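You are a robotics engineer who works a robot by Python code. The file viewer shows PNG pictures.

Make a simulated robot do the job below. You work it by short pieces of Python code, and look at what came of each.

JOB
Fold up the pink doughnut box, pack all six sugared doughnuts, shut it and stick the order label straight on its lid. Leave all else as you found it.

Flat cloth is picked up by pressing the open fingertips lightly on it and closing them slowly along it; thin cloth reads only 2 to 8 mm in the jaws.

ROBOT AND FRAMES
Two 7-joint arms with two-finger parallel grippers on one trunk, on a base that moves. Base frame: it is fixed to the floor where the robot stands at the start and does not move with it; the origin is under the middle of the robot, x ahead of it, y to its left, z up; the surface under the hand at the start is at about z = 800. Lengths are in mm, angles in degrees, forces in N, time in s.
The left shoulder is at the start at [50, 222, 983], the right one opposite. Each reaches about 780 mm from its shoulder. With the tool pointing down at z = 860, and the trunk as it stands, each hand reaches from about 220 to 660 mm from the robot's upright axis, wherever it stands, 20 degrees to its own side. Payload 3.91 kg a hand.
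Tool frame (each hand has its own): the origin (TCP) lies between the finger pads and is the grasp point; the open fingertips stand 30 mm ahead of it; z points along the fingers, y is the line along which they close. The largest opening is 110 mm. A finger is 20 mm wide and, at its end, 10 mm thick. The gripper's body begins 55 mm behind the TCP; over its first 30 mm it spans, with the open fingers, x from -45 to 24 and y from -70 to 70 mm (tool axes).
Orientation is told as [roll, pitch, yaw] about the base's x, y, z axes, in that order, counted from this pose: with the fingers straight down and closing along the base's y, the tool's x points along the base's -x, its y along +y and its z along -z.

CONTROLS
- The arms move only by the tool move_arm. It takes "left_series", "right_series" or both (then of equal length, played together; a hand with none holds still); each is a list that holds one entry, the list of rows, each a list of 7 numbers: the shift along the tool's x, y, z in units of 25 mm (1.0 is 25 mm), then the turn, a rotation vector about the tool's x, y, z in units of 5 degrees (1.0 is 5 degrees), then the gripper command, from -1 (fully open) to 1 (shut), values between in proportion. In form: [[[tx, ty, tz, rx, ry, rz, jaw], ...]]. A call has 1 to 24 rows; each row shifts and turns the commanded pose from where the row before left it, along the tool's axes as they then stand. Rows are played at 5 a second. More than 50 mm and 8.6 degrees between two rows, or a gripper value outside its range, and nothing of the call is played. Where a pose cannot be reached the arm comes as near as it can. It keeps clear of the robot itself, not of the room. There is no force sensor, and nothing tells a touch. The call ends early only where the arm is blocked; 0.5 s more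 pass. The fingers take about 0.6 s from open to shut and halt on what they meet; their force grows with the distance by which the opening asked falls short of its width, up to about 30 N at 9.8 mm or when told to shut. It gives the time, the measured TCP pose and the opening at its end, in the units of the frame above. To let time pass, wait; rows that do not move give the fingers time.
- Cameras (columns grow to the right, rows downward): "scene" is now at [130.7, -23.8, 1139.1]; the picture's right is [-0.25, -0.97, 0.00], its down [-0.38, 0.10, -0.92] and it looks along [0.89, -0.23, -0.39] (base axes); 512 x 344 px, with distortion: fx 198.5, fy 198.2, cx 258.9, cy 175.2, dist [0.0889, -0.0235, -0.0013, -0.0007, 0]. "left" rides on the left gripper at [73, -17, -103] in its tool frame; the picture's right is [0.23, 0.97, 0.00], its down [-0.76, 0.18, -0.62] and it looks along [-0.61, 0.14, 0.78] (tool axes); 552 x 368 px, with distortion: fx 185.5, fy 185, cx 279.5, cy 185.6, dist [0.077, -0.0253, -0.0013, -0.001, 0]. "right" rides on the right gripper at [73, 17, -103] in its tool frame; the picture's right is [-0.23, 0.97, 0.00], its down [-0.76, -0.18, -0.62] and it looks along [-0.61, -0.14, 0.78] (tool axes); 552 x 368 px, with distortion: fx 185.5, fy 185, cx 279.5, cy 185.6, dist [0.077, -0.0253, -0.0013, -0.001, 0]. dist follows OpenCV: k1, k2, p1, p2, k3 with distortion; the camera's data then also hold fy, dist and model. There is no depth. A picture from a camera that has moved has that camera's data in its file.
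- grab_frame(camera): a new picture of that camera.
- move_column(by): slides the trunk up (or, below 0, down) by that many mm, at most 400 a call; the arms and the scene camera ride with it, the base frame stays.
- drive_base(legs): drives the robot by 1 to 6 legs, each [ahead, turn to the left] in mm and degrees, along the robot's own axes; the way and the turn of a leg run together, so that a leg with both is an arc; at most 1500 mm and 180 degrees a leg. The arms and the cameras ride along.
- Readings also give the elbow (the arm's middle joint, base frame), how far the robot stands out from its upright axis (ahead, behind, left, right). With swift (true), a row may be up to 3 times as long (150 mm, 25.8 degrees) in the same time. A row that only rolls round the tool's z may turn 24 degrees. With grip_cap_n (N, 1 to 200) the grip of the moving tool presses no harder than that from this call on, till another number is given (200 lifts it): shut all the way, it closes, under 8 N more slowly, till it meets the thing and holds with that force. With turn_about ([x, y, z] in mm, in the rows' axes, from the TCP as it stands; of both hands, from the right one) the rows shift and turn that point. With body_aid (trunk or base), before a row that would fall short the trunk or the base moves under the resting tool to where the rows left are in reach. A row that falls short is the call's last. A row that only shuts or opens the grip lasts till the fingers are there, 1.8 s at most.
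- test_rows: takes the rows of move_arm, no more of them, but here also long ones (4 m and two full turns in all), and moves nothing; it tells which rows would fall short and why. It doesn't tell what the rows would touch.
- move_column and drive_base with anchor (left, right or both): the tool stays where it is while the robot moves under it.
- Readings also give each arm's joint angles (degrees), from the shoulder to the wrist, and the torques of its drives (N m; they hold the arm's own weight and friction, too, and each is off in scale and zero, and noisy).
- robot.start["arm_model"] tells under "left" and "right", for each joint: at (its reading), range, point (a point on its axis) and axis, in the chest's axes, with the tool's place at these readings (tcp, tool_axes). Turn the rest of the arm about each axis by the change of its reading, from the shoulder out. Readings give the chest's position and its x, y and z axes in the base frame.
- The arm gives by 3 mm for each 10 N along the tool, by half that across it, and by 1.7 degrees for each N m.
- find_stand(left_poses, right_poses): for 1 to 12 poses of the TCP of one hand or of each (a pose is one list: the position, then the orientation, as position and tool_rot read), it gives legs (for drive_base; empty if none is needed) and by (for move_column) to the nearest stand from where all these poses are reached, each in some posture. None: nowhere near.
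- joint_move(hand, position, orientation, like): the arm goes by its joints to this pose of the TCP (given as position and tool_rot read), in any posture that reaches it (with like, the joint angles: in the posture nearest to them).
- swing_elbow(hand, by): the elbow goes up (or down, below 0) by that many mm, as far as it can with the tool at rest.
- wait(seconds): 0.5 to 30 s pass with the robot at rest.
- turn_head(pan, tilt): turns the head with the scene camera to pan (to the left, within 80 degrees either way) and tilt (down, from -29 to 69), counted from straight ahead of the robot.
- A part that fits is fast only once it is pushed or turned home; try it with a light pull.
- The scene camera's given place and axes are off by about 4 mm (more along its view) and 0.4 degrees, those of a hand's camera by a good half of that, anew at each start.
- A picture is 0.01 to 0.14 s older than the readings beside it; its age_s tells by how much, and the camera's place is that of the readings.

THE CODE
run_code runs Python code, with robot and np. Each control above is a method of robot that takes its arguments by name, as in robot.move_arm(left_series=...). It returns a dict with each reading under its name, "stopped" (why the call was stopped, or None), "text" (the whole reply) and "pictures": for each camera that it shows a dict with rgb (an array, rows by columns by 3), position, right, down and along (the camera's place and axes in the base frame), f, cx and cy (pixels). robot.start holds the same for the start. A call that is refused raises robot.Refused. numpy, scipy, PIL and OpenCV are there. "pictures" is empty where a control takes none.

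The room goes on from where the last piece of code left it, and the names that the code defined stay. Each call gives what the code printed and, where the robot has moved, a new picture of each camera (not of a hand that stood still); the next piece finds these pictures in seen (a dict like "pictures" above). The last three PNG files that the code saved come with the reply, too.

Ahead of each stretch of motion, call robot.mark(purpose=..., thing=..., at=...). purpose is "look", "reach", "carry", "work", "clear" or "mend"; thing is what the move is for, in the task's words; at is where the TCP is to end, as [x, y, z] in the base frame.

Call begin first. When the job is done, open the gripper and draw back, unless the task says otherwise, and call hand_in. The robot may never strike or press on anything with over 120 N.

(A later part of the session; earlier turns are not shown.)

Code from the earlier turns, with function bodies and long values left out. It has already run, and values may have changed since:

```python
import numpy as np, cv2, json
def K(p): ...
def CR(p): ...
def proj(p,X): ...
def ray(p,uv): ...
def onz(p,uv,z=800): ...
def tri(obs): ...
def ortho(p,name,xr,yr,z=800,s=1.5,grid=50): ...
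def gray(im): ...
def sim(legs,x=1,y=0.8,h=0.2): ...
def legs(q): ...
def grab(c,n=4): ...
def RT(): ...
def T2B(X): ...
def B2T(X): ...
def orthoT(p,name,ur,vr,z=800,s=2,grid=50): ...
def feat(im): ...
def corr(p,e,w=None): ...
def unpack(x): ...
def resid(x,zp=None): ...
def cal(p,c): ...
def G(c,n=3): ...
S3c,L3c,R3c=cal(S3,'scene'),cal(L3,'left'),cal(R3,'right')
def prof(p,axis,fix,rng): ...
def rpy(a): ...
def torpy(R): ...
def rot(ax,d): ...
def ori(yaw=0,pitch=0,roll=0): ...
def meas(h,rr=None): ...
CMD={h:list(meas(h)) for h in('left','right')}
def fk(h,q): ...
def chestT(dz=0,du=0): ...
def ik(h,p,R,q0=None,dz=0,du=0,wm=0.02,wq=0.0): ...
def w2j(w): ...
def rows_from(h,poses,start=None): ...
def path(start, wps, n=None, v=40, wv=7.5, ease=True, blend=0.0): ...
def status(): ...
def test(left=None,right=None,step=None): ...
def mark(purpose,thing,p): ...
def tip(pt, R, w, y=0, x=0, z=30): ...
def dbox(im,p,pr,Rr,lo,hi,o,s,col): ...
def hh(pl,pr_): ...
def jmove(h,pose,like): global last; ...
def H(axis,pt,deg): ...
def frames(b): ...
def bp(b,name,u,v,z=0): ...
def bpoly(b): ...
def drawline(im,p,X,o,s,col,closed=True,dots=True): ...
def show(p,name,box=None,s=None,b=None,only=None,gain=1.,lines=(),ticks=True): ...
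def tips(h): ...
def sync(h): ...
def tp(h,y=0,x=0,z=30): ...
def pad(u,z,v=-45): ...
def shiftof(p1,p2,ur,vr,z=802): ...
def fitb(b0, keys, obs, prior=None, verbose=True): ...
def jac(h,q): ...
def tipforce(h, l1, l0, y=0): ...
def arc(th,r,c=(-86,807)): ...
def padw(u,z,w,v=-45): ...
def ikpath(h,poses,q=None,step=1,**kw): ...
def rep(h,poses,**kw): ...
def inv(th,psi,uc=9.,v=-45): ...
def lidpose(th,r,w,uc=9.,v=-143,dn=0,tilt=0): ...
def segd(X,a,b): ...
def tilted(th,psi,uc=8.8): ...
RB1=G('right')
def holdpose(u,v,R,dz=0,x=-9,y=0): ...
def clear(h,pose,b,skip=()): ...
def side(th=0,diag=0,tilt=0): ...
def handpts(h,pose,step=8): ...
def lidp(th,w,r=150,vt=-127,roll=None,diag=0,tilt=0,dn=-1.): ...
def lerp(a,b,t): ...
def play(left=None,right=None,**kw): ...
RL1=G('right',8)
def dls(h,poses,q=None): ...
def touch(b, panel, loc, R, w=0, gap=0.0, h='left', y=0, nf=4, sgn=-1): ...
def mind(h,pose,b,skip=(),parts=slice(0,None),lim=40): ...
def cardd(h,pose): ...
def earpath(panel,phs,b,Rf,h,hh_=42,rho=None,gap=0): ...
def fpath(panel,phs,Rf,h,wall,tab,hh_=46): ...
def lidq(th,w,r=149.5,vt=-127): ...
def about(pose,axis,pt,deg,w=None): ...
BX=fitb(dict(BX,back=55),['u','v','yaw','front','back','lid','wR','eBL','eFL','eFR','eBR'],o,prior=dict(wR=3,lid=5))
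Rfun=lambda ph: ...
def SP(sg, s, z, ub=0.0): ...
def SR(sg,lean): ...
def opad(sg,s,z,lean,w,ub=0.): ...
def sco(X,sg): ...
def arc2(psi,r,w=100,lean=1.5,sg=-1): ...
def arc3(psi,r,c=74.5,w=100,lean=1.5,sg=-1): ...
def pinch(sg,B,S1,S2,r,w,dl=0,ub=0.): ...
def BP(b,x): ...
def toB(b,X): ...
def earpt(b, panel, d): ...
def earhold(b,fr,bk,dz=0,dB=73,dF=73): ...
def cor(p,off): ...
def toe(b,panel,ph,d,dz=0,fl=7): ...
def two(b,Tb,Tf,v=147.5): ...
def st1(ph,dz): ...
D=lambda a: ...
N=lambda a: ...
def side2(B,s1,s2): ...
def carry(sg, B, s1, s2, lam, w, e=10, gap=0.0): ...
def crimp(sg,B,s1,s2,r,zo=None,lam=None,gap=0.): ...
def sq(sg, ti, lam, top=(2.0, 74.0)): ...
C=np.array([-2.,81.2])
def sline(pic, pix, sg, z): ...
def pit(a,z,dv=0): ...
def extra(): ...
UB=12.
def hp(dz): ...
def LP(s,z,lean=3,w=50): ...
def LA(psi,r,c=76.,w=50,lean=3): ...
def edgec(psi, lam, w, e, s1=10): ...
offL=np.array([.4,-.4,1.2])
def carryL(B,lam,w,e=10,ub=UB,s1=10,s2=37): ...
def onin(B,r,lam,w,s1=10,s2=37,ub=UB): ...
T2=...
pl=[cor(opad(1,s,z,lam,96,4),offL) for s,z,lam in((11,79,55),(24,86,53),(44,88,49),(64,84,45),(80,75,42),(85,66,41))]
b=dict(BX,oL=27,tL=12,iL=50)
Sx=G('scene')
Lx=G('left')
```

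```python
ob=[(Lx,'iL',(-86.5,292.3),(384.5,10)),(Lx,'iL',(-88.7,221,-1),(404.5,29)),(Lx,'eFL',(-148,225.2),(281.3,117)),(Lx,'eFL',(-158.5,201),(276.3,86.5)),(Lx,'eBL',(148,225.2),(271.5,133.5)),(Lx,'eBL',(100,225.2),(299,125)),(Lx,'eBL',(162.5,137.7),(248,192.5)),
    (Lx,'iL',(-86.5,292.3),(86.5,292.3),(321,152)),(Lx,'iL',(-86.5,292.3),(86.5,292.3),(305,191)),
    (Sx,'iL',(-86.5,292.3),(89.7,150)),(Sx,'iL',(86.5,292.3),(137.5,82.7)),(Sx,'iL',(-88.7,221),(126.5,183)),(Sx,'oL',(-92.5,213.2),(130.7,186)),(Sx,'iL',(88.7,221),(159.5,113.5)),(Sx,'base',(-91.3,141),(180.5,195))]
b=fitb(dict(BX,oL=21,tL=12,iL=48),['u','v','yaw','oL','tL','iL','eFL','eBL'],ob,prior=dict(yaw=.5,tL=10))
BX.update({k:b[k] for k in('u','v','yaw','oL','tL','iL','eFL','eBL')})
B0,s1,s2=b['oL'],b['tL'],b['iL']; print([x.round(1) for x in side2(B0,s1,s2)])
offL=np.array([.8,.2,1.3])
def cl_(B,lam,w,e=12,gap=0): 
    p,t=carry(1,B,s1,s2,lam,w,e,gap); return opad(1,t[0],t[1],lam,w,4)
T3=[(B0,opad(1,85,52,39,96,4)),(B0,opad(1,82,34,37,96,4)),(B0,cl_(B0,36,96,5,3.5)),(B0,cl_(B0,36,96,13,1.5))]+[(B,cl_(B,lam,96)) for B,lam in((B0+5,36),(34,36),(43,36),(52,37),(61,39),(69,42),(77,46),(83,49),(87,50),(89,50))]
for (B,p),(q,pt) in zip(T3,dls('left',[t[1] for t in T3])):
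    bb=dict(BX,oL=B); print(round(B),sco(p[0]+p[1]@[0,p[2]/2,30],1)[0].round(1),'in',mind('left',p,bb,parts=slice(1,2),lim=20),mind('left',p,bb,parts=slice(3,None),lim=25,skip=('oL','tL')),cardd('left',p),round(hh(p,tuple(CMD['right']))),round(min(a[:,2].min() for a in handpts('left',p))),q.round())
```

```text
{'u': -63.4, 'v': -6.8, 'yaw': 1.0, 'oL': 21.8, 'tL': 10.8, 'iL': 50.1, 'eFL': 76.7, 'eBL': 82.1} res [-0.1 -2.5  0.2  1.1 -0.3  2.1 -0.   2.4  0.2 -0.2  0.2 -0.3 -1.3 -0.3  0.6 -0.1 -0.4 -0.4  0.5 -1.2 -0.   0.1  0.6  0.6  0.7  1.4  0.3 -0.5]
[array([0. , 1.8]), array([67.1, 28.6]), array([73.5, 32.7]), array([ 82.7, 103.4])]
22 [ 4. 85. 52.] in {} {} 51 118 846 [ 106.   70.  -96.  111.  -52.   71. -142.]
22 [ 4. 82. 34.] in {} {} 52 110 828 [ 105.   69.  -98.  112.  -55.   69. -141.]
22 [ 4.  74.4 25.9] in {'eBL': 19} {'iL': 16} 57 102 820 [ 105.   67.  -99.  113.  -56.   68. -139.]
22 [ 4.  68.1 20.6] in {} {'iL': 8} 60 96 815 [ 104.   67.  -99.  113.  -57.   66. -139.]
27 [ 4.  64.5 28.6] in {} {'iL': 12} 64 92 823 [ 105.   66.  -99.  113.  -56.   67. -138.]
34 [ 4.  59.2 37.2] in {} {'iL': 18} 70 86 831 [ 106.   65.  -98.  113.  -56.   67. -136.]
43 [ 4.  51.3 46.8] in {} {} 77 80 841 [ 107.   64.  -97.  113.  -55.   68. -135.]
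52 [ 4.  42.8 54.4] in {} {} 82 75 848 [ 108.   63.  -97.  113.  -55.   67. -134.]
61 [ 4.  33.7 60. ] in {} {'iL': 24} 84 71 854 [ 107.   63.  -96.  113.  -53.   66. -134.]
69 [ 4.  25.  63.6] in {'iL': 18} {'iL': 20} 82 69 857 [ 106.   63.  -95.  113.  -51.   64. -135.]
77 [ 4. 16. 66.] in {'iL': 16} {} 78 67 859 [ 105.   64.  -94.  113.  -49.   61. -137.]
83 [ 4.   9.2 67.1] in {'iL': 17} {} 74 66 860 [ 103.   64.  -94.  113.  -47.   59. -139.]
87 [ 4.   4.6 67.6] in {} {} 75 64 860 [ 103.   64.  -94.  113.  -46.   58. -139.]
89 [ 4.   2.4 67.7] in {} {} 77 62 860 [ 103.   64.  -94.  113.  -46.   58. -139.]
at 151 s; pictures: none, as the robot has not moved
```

```python
T3=[opad(1,85.5,52,40,96,4),opad(1,82,33,40,96,4),cl_(B0,40,96,6,3.5),cl_(B0,40,96,15,1.0)]+[cl_(B,lam,96,14,-.3 if B<80 else 0) for B,lam in((B0+5,40),(34,40),(43,40),(52,40),(61,41),(69,43),(77,46),(83,49),(87,50),(89,50))]
print([mind('left',p,dict(BX),parts=slice(3,None),lim=20,skip=('oL','tL')) for p in T3[2:4]],sco(T3[-1][0]+T3[-1][1]@[0,48,30],1))
pl=[cor(p,offL) for p in T3]
mark('mend','left side wall of the box, raised against the ears',pl[-1][0]); play(left=pl)
b=dict(BX,oL=89,eFL=90,eBL=90); Sx=G('scene'); Lx=G('left')
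show(Sx,'s.png',box=(60,0,320,230),b=b,lines=tips('left')); show(Lx,'l.png',box=(100,0,460,260),b=b,gain=1.2,only=('oL','tL','iL','base','front','back'))
```

```text
[{'iL': 17}, {'iL': 8}] [[ 4.    2.33 66.42]]
left p [-62.1 129.7 922.7] rpy [-49.7   0.4   1.3] w 96.1 | meas-cmd [0.5 1.2 1.5] [0.3 0.4 0.3] q [ 104   64  -94  113  -46   58 -139] elb [-268.  479. 1020.]
right p [-65.9 -13.9 832.2] rpy [18.2 -0.7  0.8] w 0.0 | meas-cmd [-0.   2.   7.6] [ 0.2 -0.4 -0.2] q [ 104   29 -100  110  -77   65 -102] elb [-138. -353. 1045.]
t 153.7 chest [-455.   -6.  984.] stopped None
at 154 s; pictures: scene, left, s.png, l.png
```

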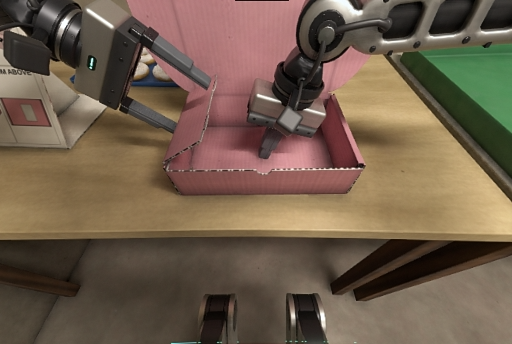

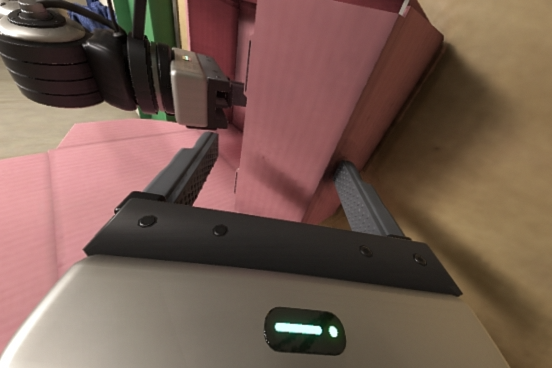

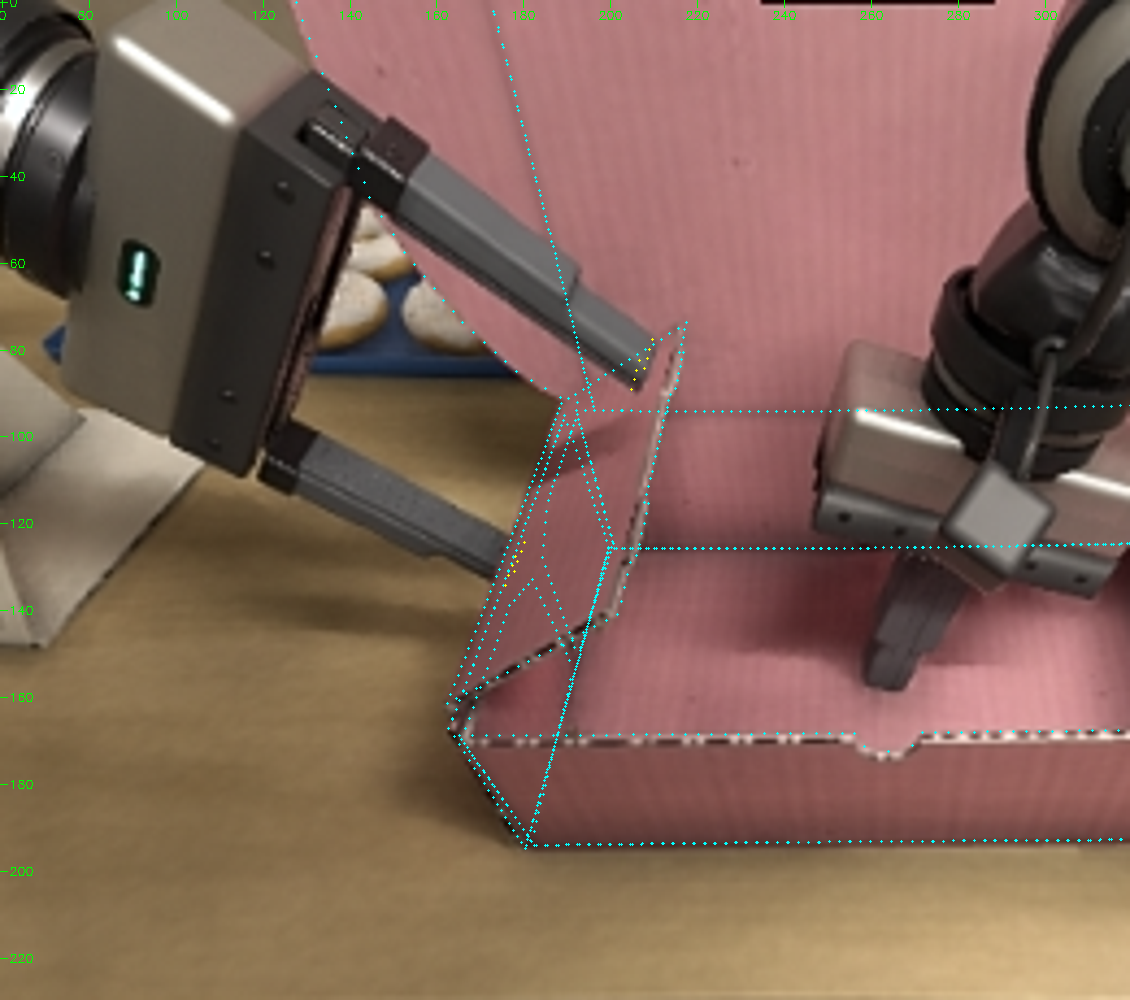

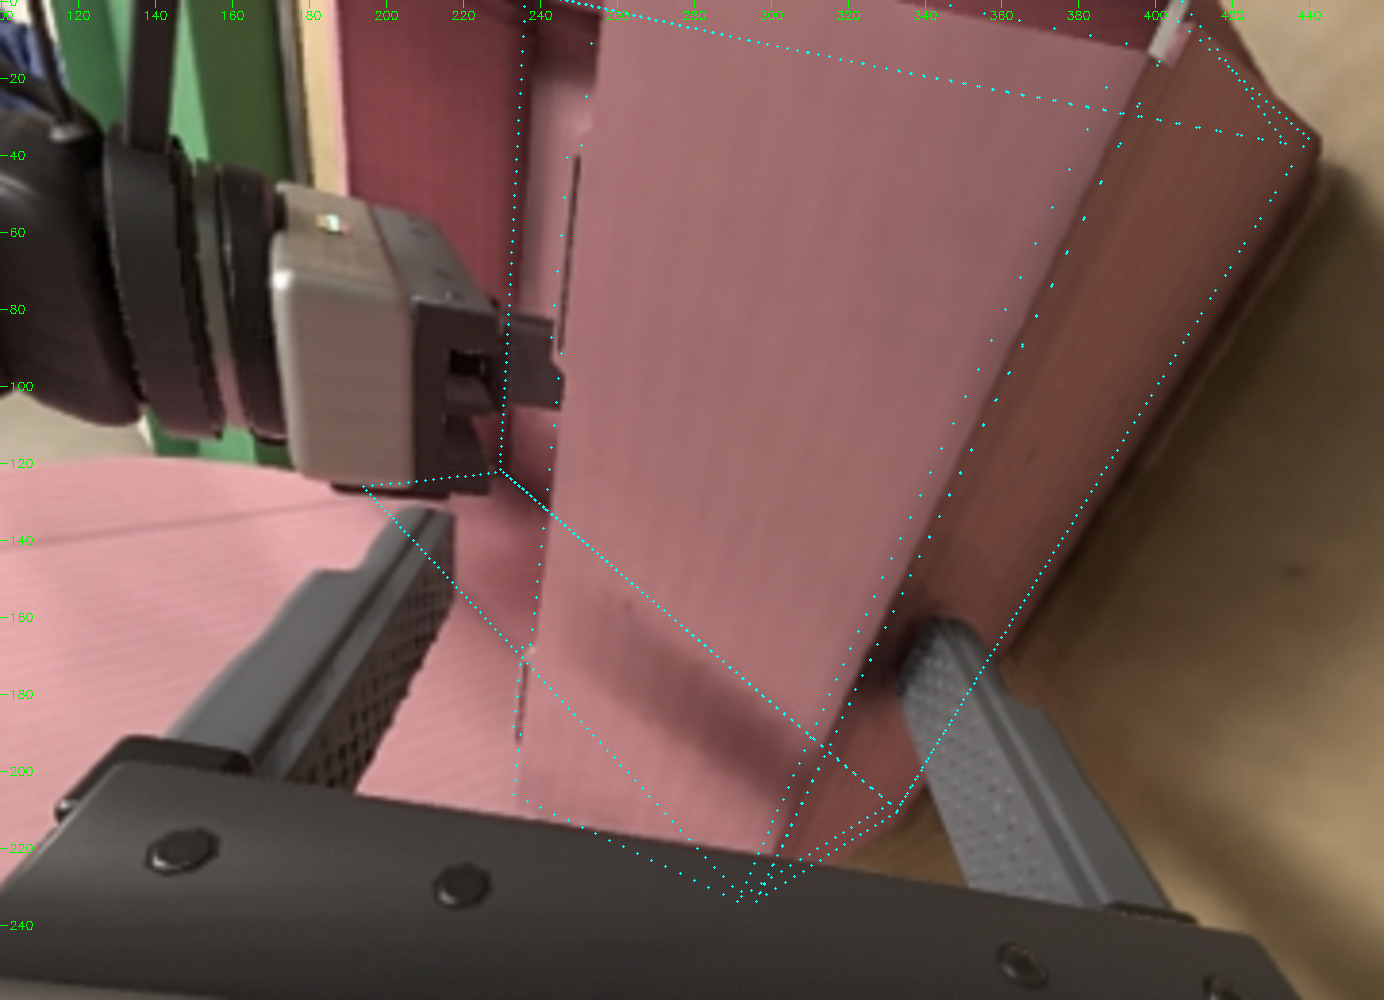

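```python
offL=np.array([.5,-.2,1.3]); U0=5.
def sqp(ti,lam,p,top=(2.0,74.),w=None,ub=U0):
    y=N(90-lam); w0=float((np.array(top)-ti)@y); mid=np.array(ti)+y*w0/2
    R=SR(1,lam); R=rot(R[:,1],-p)@R
    return tip(SP(1,mid[0],mid[1],ub),R,w0 if w is None else w,x=9*min(1,p/4))
B1=[opad(1,2.2,66.4,lam,w,4) for lam,w in((48,83),(43,70),(36,66.5),(28,66.5),(20,66.5),(12,62),(4,62))]+[opad(1,2.0,64,0,62,4)]
B2=[]
for th,r,lam,p in((203,59.5,0,0),(211,58,-1,3),(219,57,-2,7),(227,56,-3,11.5),(235,56,-4,16),(243,56,-5,20.5),(250,56.5,-6,25),(256,57,-7,28.5),(261,58,-7.5,31)):
    ti=C+D(th)*r+N(th)*1.2; B2.append(sqp(ti,lam,p,ub=4-min(p,4)*2.2+p*.28))
fin=lambda z,w,ds=0: sqp(np.array([-8.+ds,z]),-7.5,32,top=(1.+ds,74),w=w,ub=4.5)
B2+=[fin(22,13),fin(21.5,8.5),fin(21.5,8.5)]
for p,(q,pt) in zip(B1+B2,dls('left',B1+B2)):
    print(sco(p[0]+p[1]@[9,-p[2]/2,30],1)[0].round(1),round(p[2],1),'palm',sco(p[0]+p[1]@[24,0,-54.6],1)[0].round(),mind('left',p,dict(BX,oL=90),parts=slice(4,None),lim=25,skip=('iL','tL','oL','eFL','eBL')),round(hh(p,tuple(CMD['right']))),q.round())
```

```text
[ -5.  -53.3 128.1] 83 palm [-20.  37. 154.] {} 63 [ 104.   64.  -95.  114.  -48.   59. -138.]
[ -5.  -49.  114.1] 70 palm [-20.  34. 152.] {} 62 [ 106.   62.  -96.  114.  -51.   61. -134.]
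[ -5.  -51.6 105.5] 66.5 palm [-20.  25. 154.] {} 56 [ 110.   58.  -98.  114.  -56.   65. -129.]
[ -5.  -56.5  97.6] 66.5 palm [-20.  13. 157.] {} 48 [ 113.   53. -100.  113.  -59.   69. -123.]
[ -5.  -60.3  89.1] 66.5 palm [-20.  -0. 157.] {} 43 [ 115.   47. -101.  112.  -62.   73. -118.]
[ -5.  -58.4  79.3] 62 palm [-20. -11. 156.] {} 47 [ 118.   42. -103.  110.  -64.   77. -115.]
[ -5.  -59.6  70.7] 62 palm [-20. -23. 153.] {} 41 [ 119.   36. -105.  109.  -66.   82. -111.]
[ -5. -60.  64.] 62 palm [-20. -29. 149.] {} 38 [ 120.   33. -106.  108.  -66.   84. -110.]
[ -5.  -57.2  59.1] 59.2 palm [-20. -28. 144.] {} 41 [ 119.   33. -107.  108.  -67.   83. -110.]
[ -4.  -52.3  52.2] 54.7 palm [-23. -26. 136.] {} 41 [ 120.   34. -108.  111.  -70.   82. -108.]
[ -2.8 -47.1  46.3] 50.0 palm [-28. -25. 129.] {} 40 [ 121.   34. -109.  114.  -74.   80. -105.]
[ -1.6 -41.1  41.1] 44.7 palm [-33. -23. 122.] {} 40 [ 122.   34. -110.  118.  -79.   78. -101.]
[ -0.3 -35.1  36. ] 39.7 palm [-38. -21. 114.] {} 39 [ 123.   35. -111.  122.  -85.   77.  -97.]
[  0.9 -28.5  31.8] 34.1 palm [-43. -18. 107.] {} 40 [ 124.   35. -113.  126.  -90.   76.  -93.]
[  2.2 -22.5  28.5] 29.1 palm [-47. -15. 100.] {} 41 [ 124.   35. -114.  129.  -96.   76.  -88.]
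[  3.2 -17.   26.2] 24.6 palm [-50. -13.  94.] {} 42 [ 125.   34. -116.  132. -101.   76.  -85.]
[  3.9 -12.3  24.1] 20.6 palm [-53. -10.  90.] {} 44 [ 125.   34. -117.  134. -104.   77.  -83.]
[ 4.5 -6.7 22.2] 13 palm [-53.  -9.  86.] {'front': 21} 45 [ 124.   34. -117.  134. -106.   77.  -82.]
[ 4.5 -4.4 22. ] 8.5 palm [-53.  -9.  86.] {'front': 21} 45 [ 124.   34. -117.  134. -106.   77.  -81.]
[ 4.5 -4.4 22. ] 8.5 palm [-53.  -9.  86.] {'front': 21} 45 [ 124.   34. -117.  134. -106.   77.  -81.]
at 154 s; pictures: none, as the robot has not moved
```

```python
pl=[cor(p,offL) for p in B1+B2]; t=test(left=pl)
mark('work','left inner wall of the box, rolled over the ears and pressed out',pl[-1][0]); play(left=pl)
Sx=G('scene'); Lx=G('left'); Rx=G('right')
show(Lx,'l.png',gain=1.6); show(Rx,'r.png',box=(330,0,552,260),gain=1.6)
p,R,w=meas('left'); print(sco(np.vstack(tips('left')),1).round(1)[[0,1,4,5]],sco(p+R@[24,0,-54.6],1).round(1))
```

```text
every row is in reach
left p [-68.8 131.  858.8] rpy [  7.7 -32.5  -3.2] w 15.2 | meas-cmd [1.2 0.8 7.6] [-1.  -0.7 -0.1] q [ 126   35 -118  135 -106   76  -82] elb [-198.  379. 1125.]
right p [-65.6 -13.9 832.3] rpy [18.  -0.8  0.9] w 0.0 | meas-cmd [0.2 2.  7.7] [ 0.  -0.5 -0.1] q [ 104   29 -100  109  -77   65 -102] elb [-138. -353. 1045.]
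t 157.9 chest [-457.   -7.  984.] stopped None
[[20.8  6.7 39.4]
 [ 5.6  7.8 29.7]
 [20.8 -8.4 37.7]
 [ 5.6 -7.3 28. ]] [[-52.8  -6.8  91.5]]
at 159 s; pictures: scene, left, l.png, r.png
```

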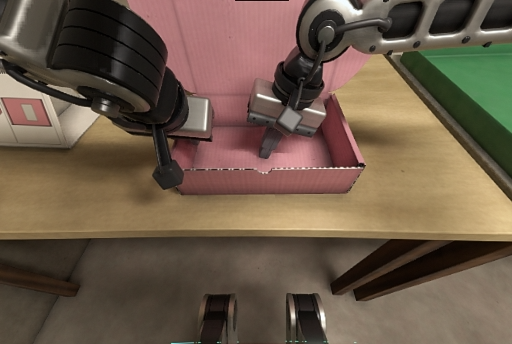

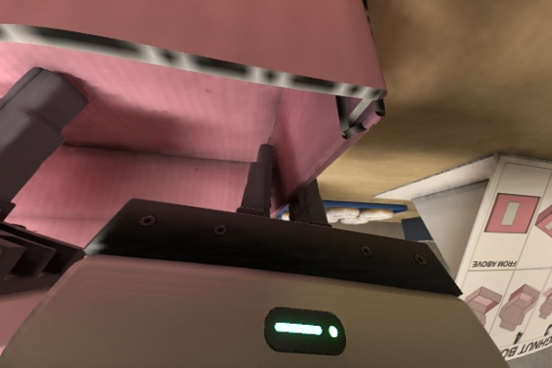

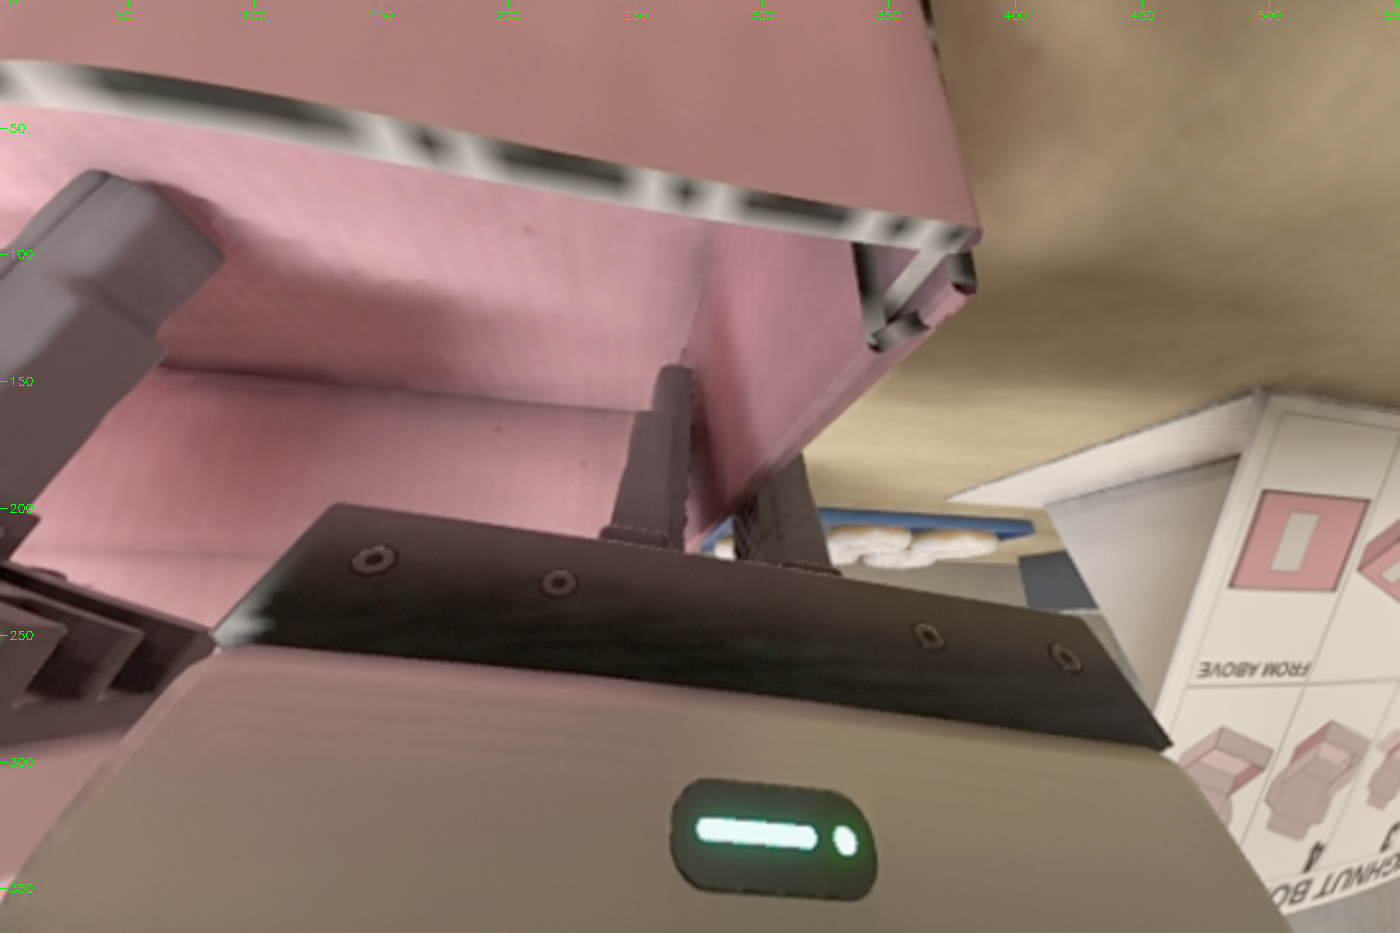

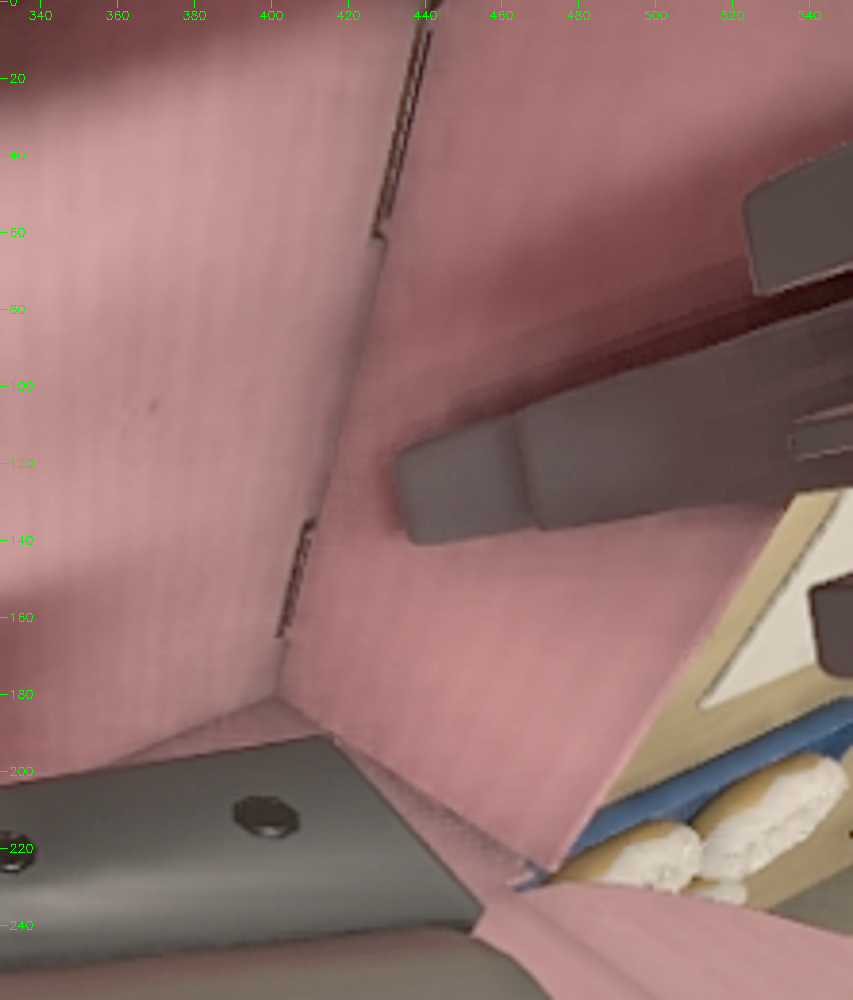

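```python
pl=[cor(fin(z,w,ds),offL) for z,w,ds in((18,10,0),(12,10,.2),(6,10,.5),(1,10,.8),(-3,10,1.),(-6,13,1.2),(-8,13,1.3),(-8,13,1.3))]
pl=[(p[0],p[1],min(p[2],11.8) if i>=5 else p[2]) for i,p in enumerate(pl)]
pl=[(p[0],p[1],8.5 if i<5 else 11.8) for i,p in enumerate(pl)]
mark('work','top of the left side wall, pressed down so its tabs click in',pl[-1][0]+[0,0,18]); play(left=pl); extra()
Sx=G('scene'); Lx=G('left'); Rx=G('right')
show(Lx,'l.png',box=(250,110,410,230),gain=1.8); show(Rx,'r.png',box=(370,0,490,200),s=5,gain=1.6)
p,R,w=meas('left'); print(sco(np.vstack(tips('left')),1).round(1)[[0,1,4,5]],sco(p+R@[24,0,-54.6],1).round(1))
```

```text
left p [-70.  131.4 839. ] rpy [  7.6 -30.7  -2.7] w 15.8 | meas-cmd [ 0.1 -2.  17.1] [-1.   1.1  0.3] q [ 123   35 -119  134 -108   75  -81] elb [-193.  376. 1114.]
right p [-65.1 -15.  833. ] rpy [18.2 -1.1  0.9] w 0.0 | meas-cmd [0.7 0.9 8.4] [ 0.2 -0.8 -0.1] q [ 104   29 -100  109  -77   65 -102] elb [-135. -352. 1043.]
t 160.7 chest [-456.   -7.  984.] stopped None
['time_s: 160.7']
[[18.9  7.6 18.9]
 [ 3.5  8.6  9.7]
 [19.  -8.1 17.1]
 [ 3.5 -7.1  7.9]] [[-52.8  -6.8  73.3]]
at 161 s; pictures: scene, left, l.png, r.png
```

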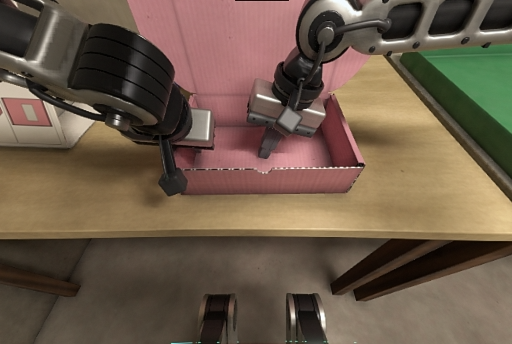

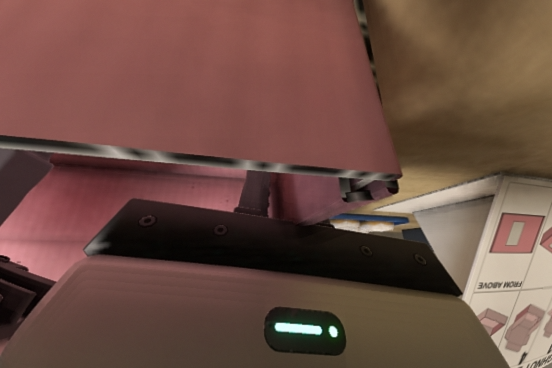

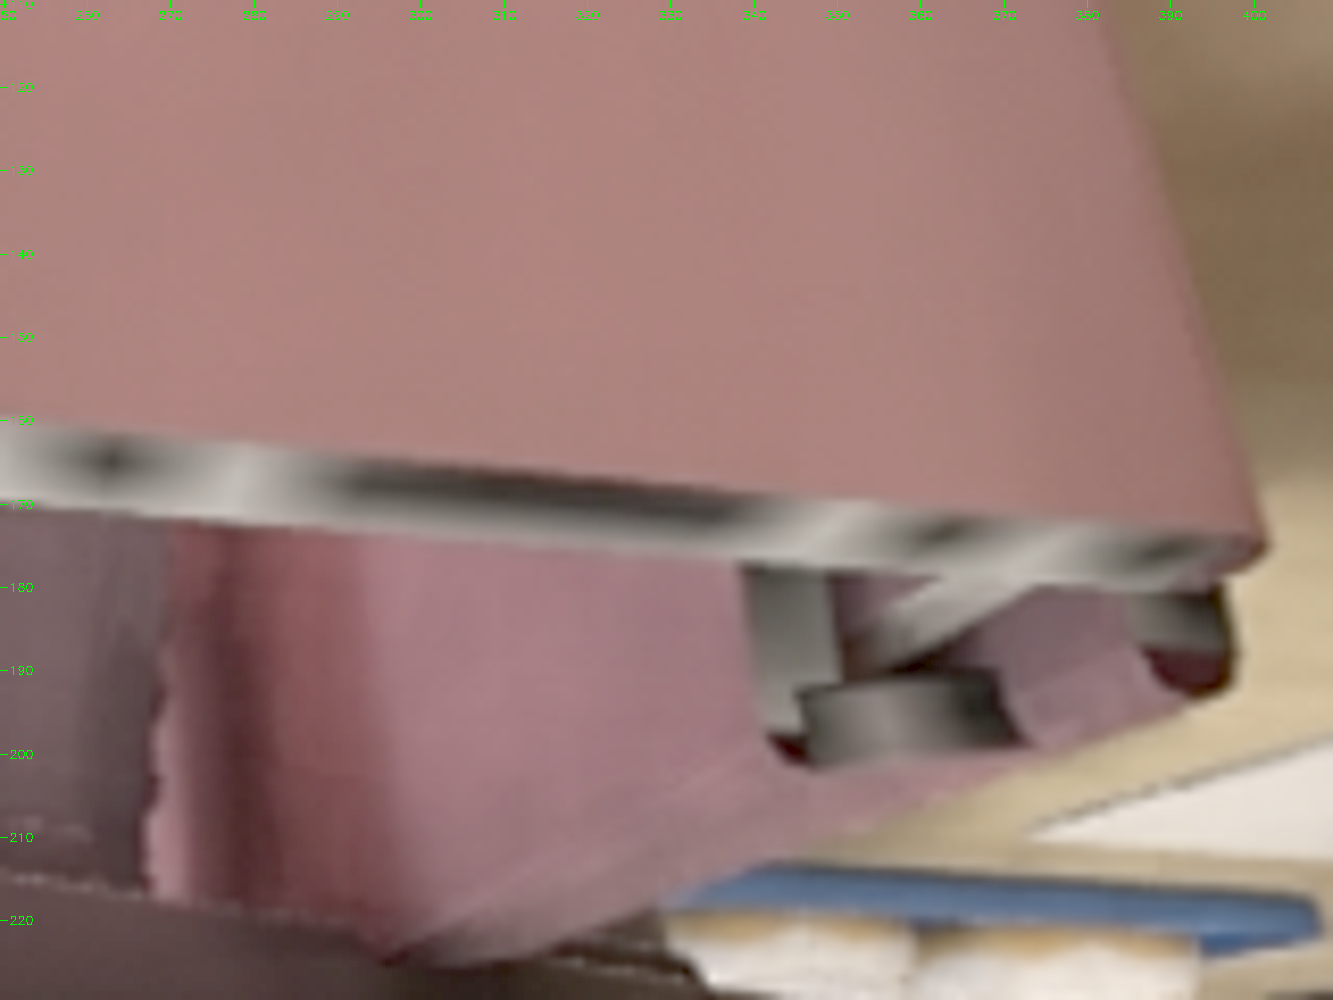

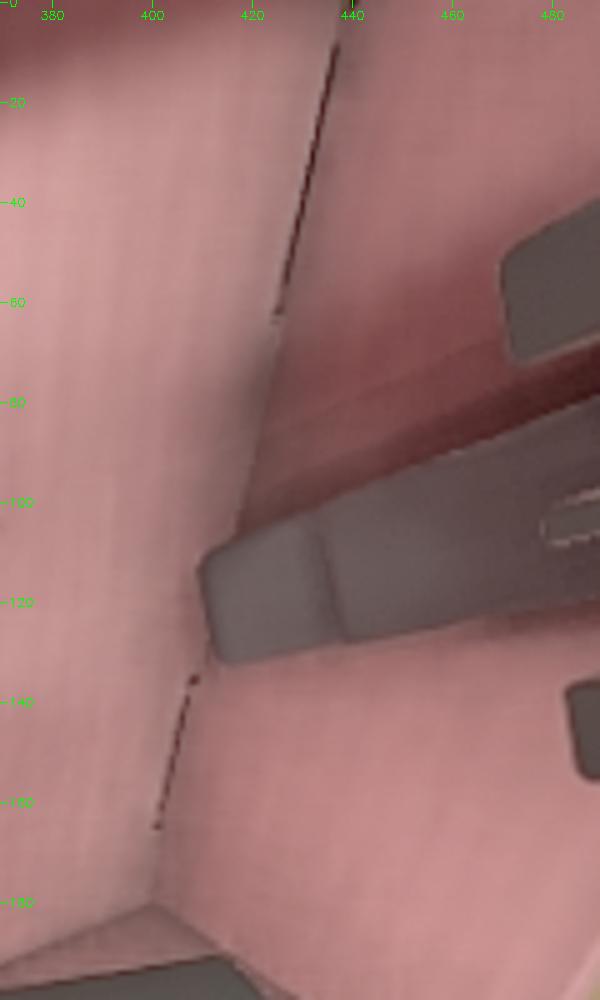

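```python
pl=[cor(fin(z,11.8,ds),offL) for z,ds in((-11,1.4),(-13.5,1.5),(-13.5,1.5))]
play(left=pl); extra()
Lx=G('left'); Rx=G('right')
show(Lx,'l.png',box=(250,110,410,230),gain=1.8); show(Rx,'r.png',box=(370,0,490,200),s=5,gain=1.6)
p,R,w=meas('left'); print(sco(np.vstack(tips('left')),1).round(1)[[0,1,4,5]],sco(p+R@[24,0,-54.6],1).round(1))
```

```text
left p [-70.2 132.4 836.9] rpy [  7.5 -30.1  -2.6] w 15.8 | meas-cmd [-0.1 -1.6 20.4] [-1.   1.7  0.4] q [ 123   35 -119  134 -107   74  -82] elb [-190.  378. 1113.]
right p [-65.2 -15.  833. ] rpy [18.2 -1.1  0.9] w 0.0 | meas-cmd [0.6 0.9 8.4] [ 0.2 -0.8 -0.1] q [ 104   29 -100  109  -77   65 -102] elb [-135. -352. 1043.]
t 161.4 chest [-456.   -7.  984.] stopped None
['time_s: 161.4']
[[18.5  8.6 16.6]
 [ 2.9  9.6  7.5]
 [18.5 -7.1 14.8]
 [ 3.  -6.1  5.8]] [[-52.7  -5.8  71.7]]
at 162 s; pictures: scene, l.png, r.png
```

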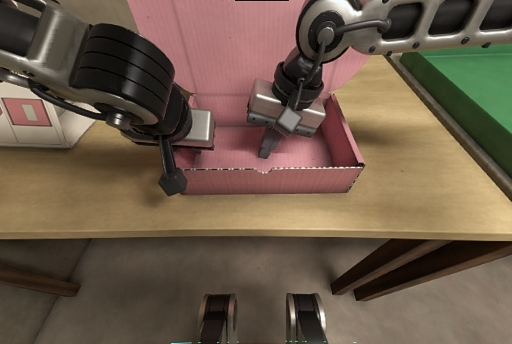

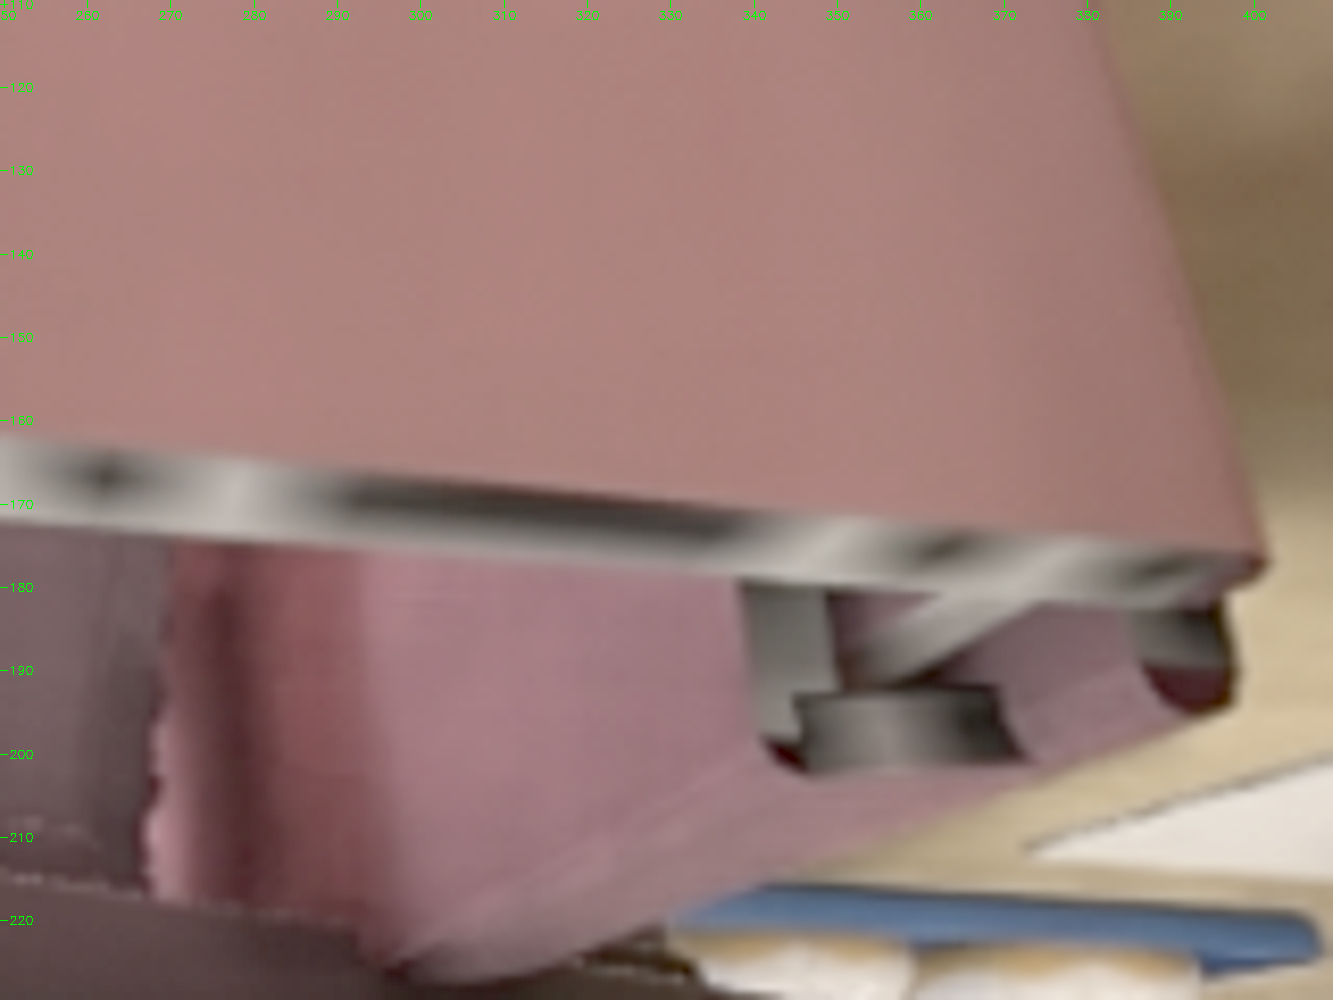

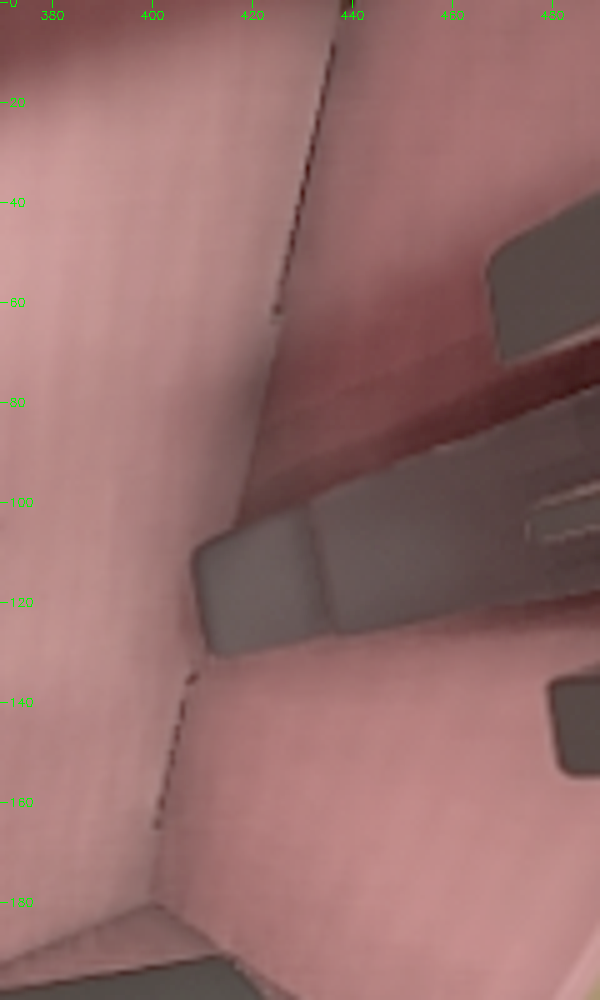

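```python
c=tuple(CMD['left']); play(left=[(c[0],c[1],28.),(c[0],c[1],28.)]); extra()
Lx=G('left'); Rx=G('right')
show(Lx,'l.png',box=(250,110,410,230),gain=1.8); show(Rx,'r.png',box=(370,0,490,200),s=5,gain=1.6)
p,R,w=meas('left'); print(sco(np.vstack(tips('left')),1).round(1)[[0,1,4,5]],sco(p+R@[24,0,-54.6],1).round(1))
```

```text
left p [-71.4 132.1 836.8] rpy [  7.2 -29.3  -3. ] w 27.6 | meas-cmd [-1.3 -1.8 20.3] [-1.3  2.5 -0.2] q [ 122   35 -119  134 -107   74  -83] elb [-191.  377. 1112.]
right p [-65.2 -15.  833. ] rpy [18.2 -1.1  0.9] w 0.0 | meas-cmd [0.6 0.9 8.4] [ 0.2 -0.8 -0.1] q [ 104   29 -100  109  -77   65 -102] elb [-135. -352. 1043.]
t 163.1 chest [-456.   -7.  984.] stopped None
['time_s: 163.1']
[[ 17.1  13.9  16.8]
 [  1.5  15.    7.9]
 [ 16.9 -13.5  13.7]
 [  1.2 -12.4   4.9]] [[-53.4  -5.5  72.3]]
at 163 s; pictures: scene, left, l.png, r.png
```

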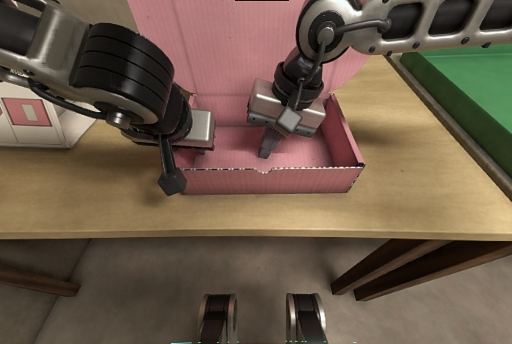

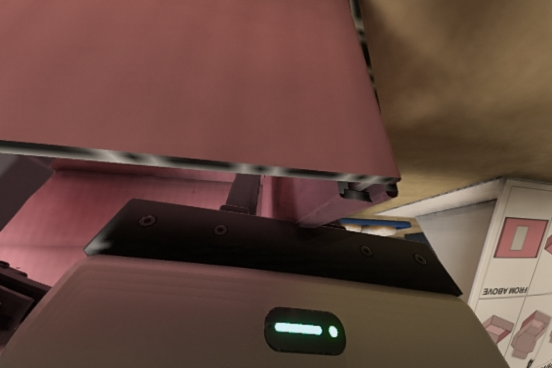

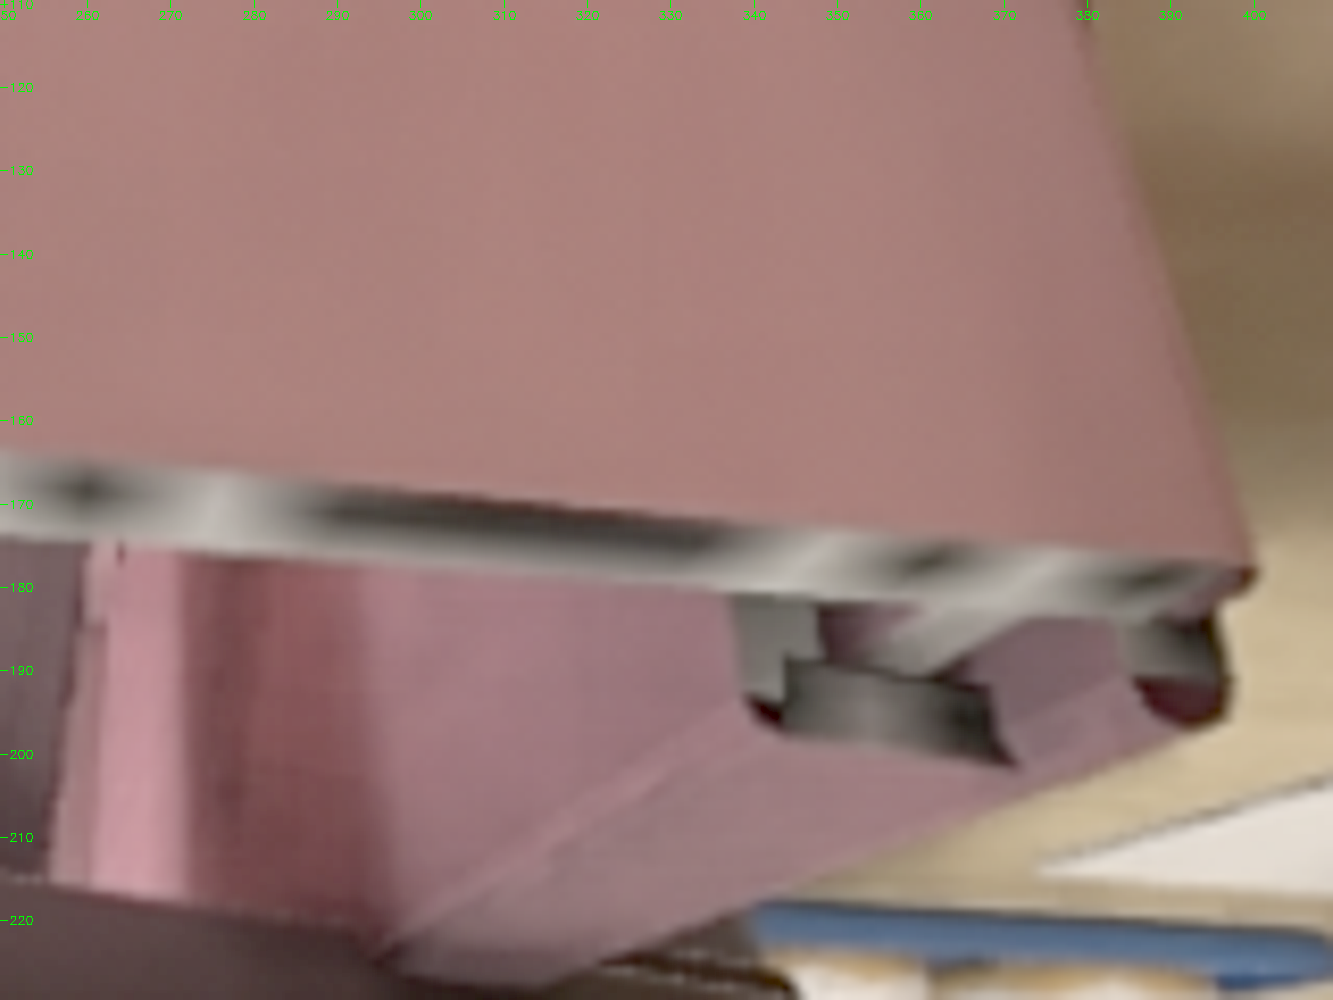

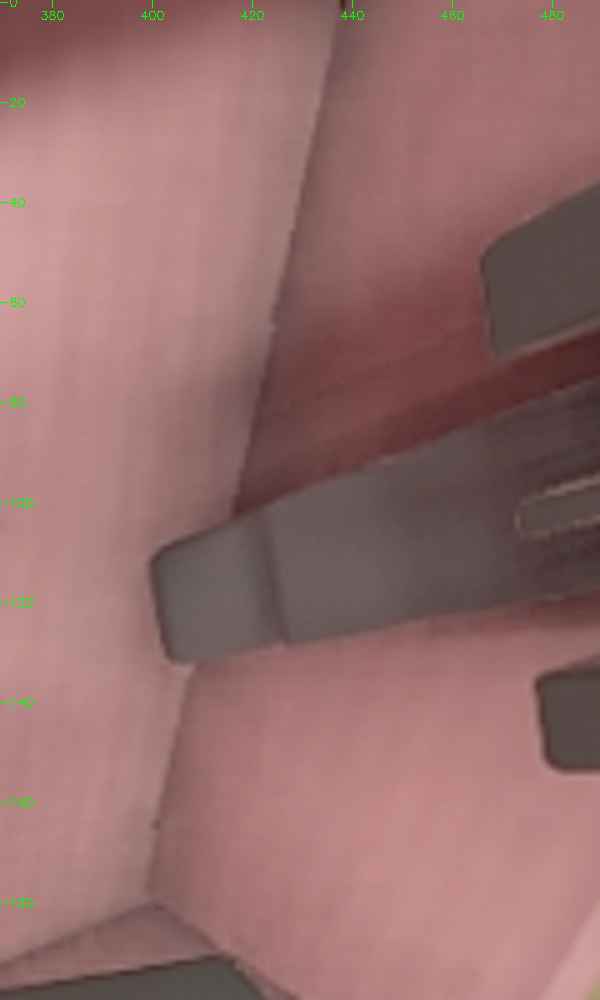

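```python
pics={k:v for k,v in globals().items() if isinstance(v,dict) and 'rgb' in v and 'position' in v}
for k,v in pics.items(): print(k,v['rgb'].shape[:2],B2T(v['position']).round(),(RT().T@np.array(v['along'])).round(2))
show(RL1,'a.png',gain=1.2); show(RB1,'b.png',gain=1.2); show(S3c,'c.png',gain=1.1)
```

```text
S3 (344, 512) [-339.   -5. 1095.] [ 0.62  0.01 -0.79]
L3 (368, 552) [-126.    8. 1184.] [ 0.61  0.15 -0.78]
R3 (368, 552) [-153. -217. 1211.] [ 0.61 -0.13 -0.78]
S3c (344, 512) [-340.   -5. 1089.] [ 0.61  0.01 -0.79]
L3c (368, 552) [-127.    8. 1183.] [ 0.61  0.15 -0.78]
R3c (368, 552) [-155. -215. 1215.] [ 0.61 -0.13 -0.78]
S0 (344, 512) [-494.  445. 1134.] [ 0.92 -0.1  -0.39]
Rc_ (368, 552) [-120. -227. 1008.] [ 0.61  0.04 -0.79]
Sc (344, 512) [-340.   -5. 1090.] [ 0.61  0.01 -0.79]
Lc (368, 552) [-37.   8. 959.] [-0.15  0.19 -0.97]
Sn (344, 512) [-341.   -5. 1090.] [ 0.62  0.01 -0.79]
Ln (368, 552) [ 62.  20. 959.] [-0.14  0.13 -0.98]
RB1 (368, 552) [ -57.   28. 1071.] [-0.4  -0.61 -0.69]
s1c (344, 512) [-526.  388. 1122.] [ 0.59 -0.63 -0.5 ]
Ra (368, 552) [-186. -122.  887.] [ 0.94 -0.11 -0.33]
RL1 (368, 552) [  -7. -269. 1027.] [-0.04  0.79 -0.61]
Sx (344, 512) [-343.   -5. 1090.] [ 0.62  0.01 -0.79]
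Lx (368, 552) [-185.  107.  887.] [ 0.91  0.19 -0.36]
Rx (368, 552) [-141.  -31.  937.] [ 0.62  0.12 -0.77]
at 163 s; pictures: a.png, b.png, c.png
```

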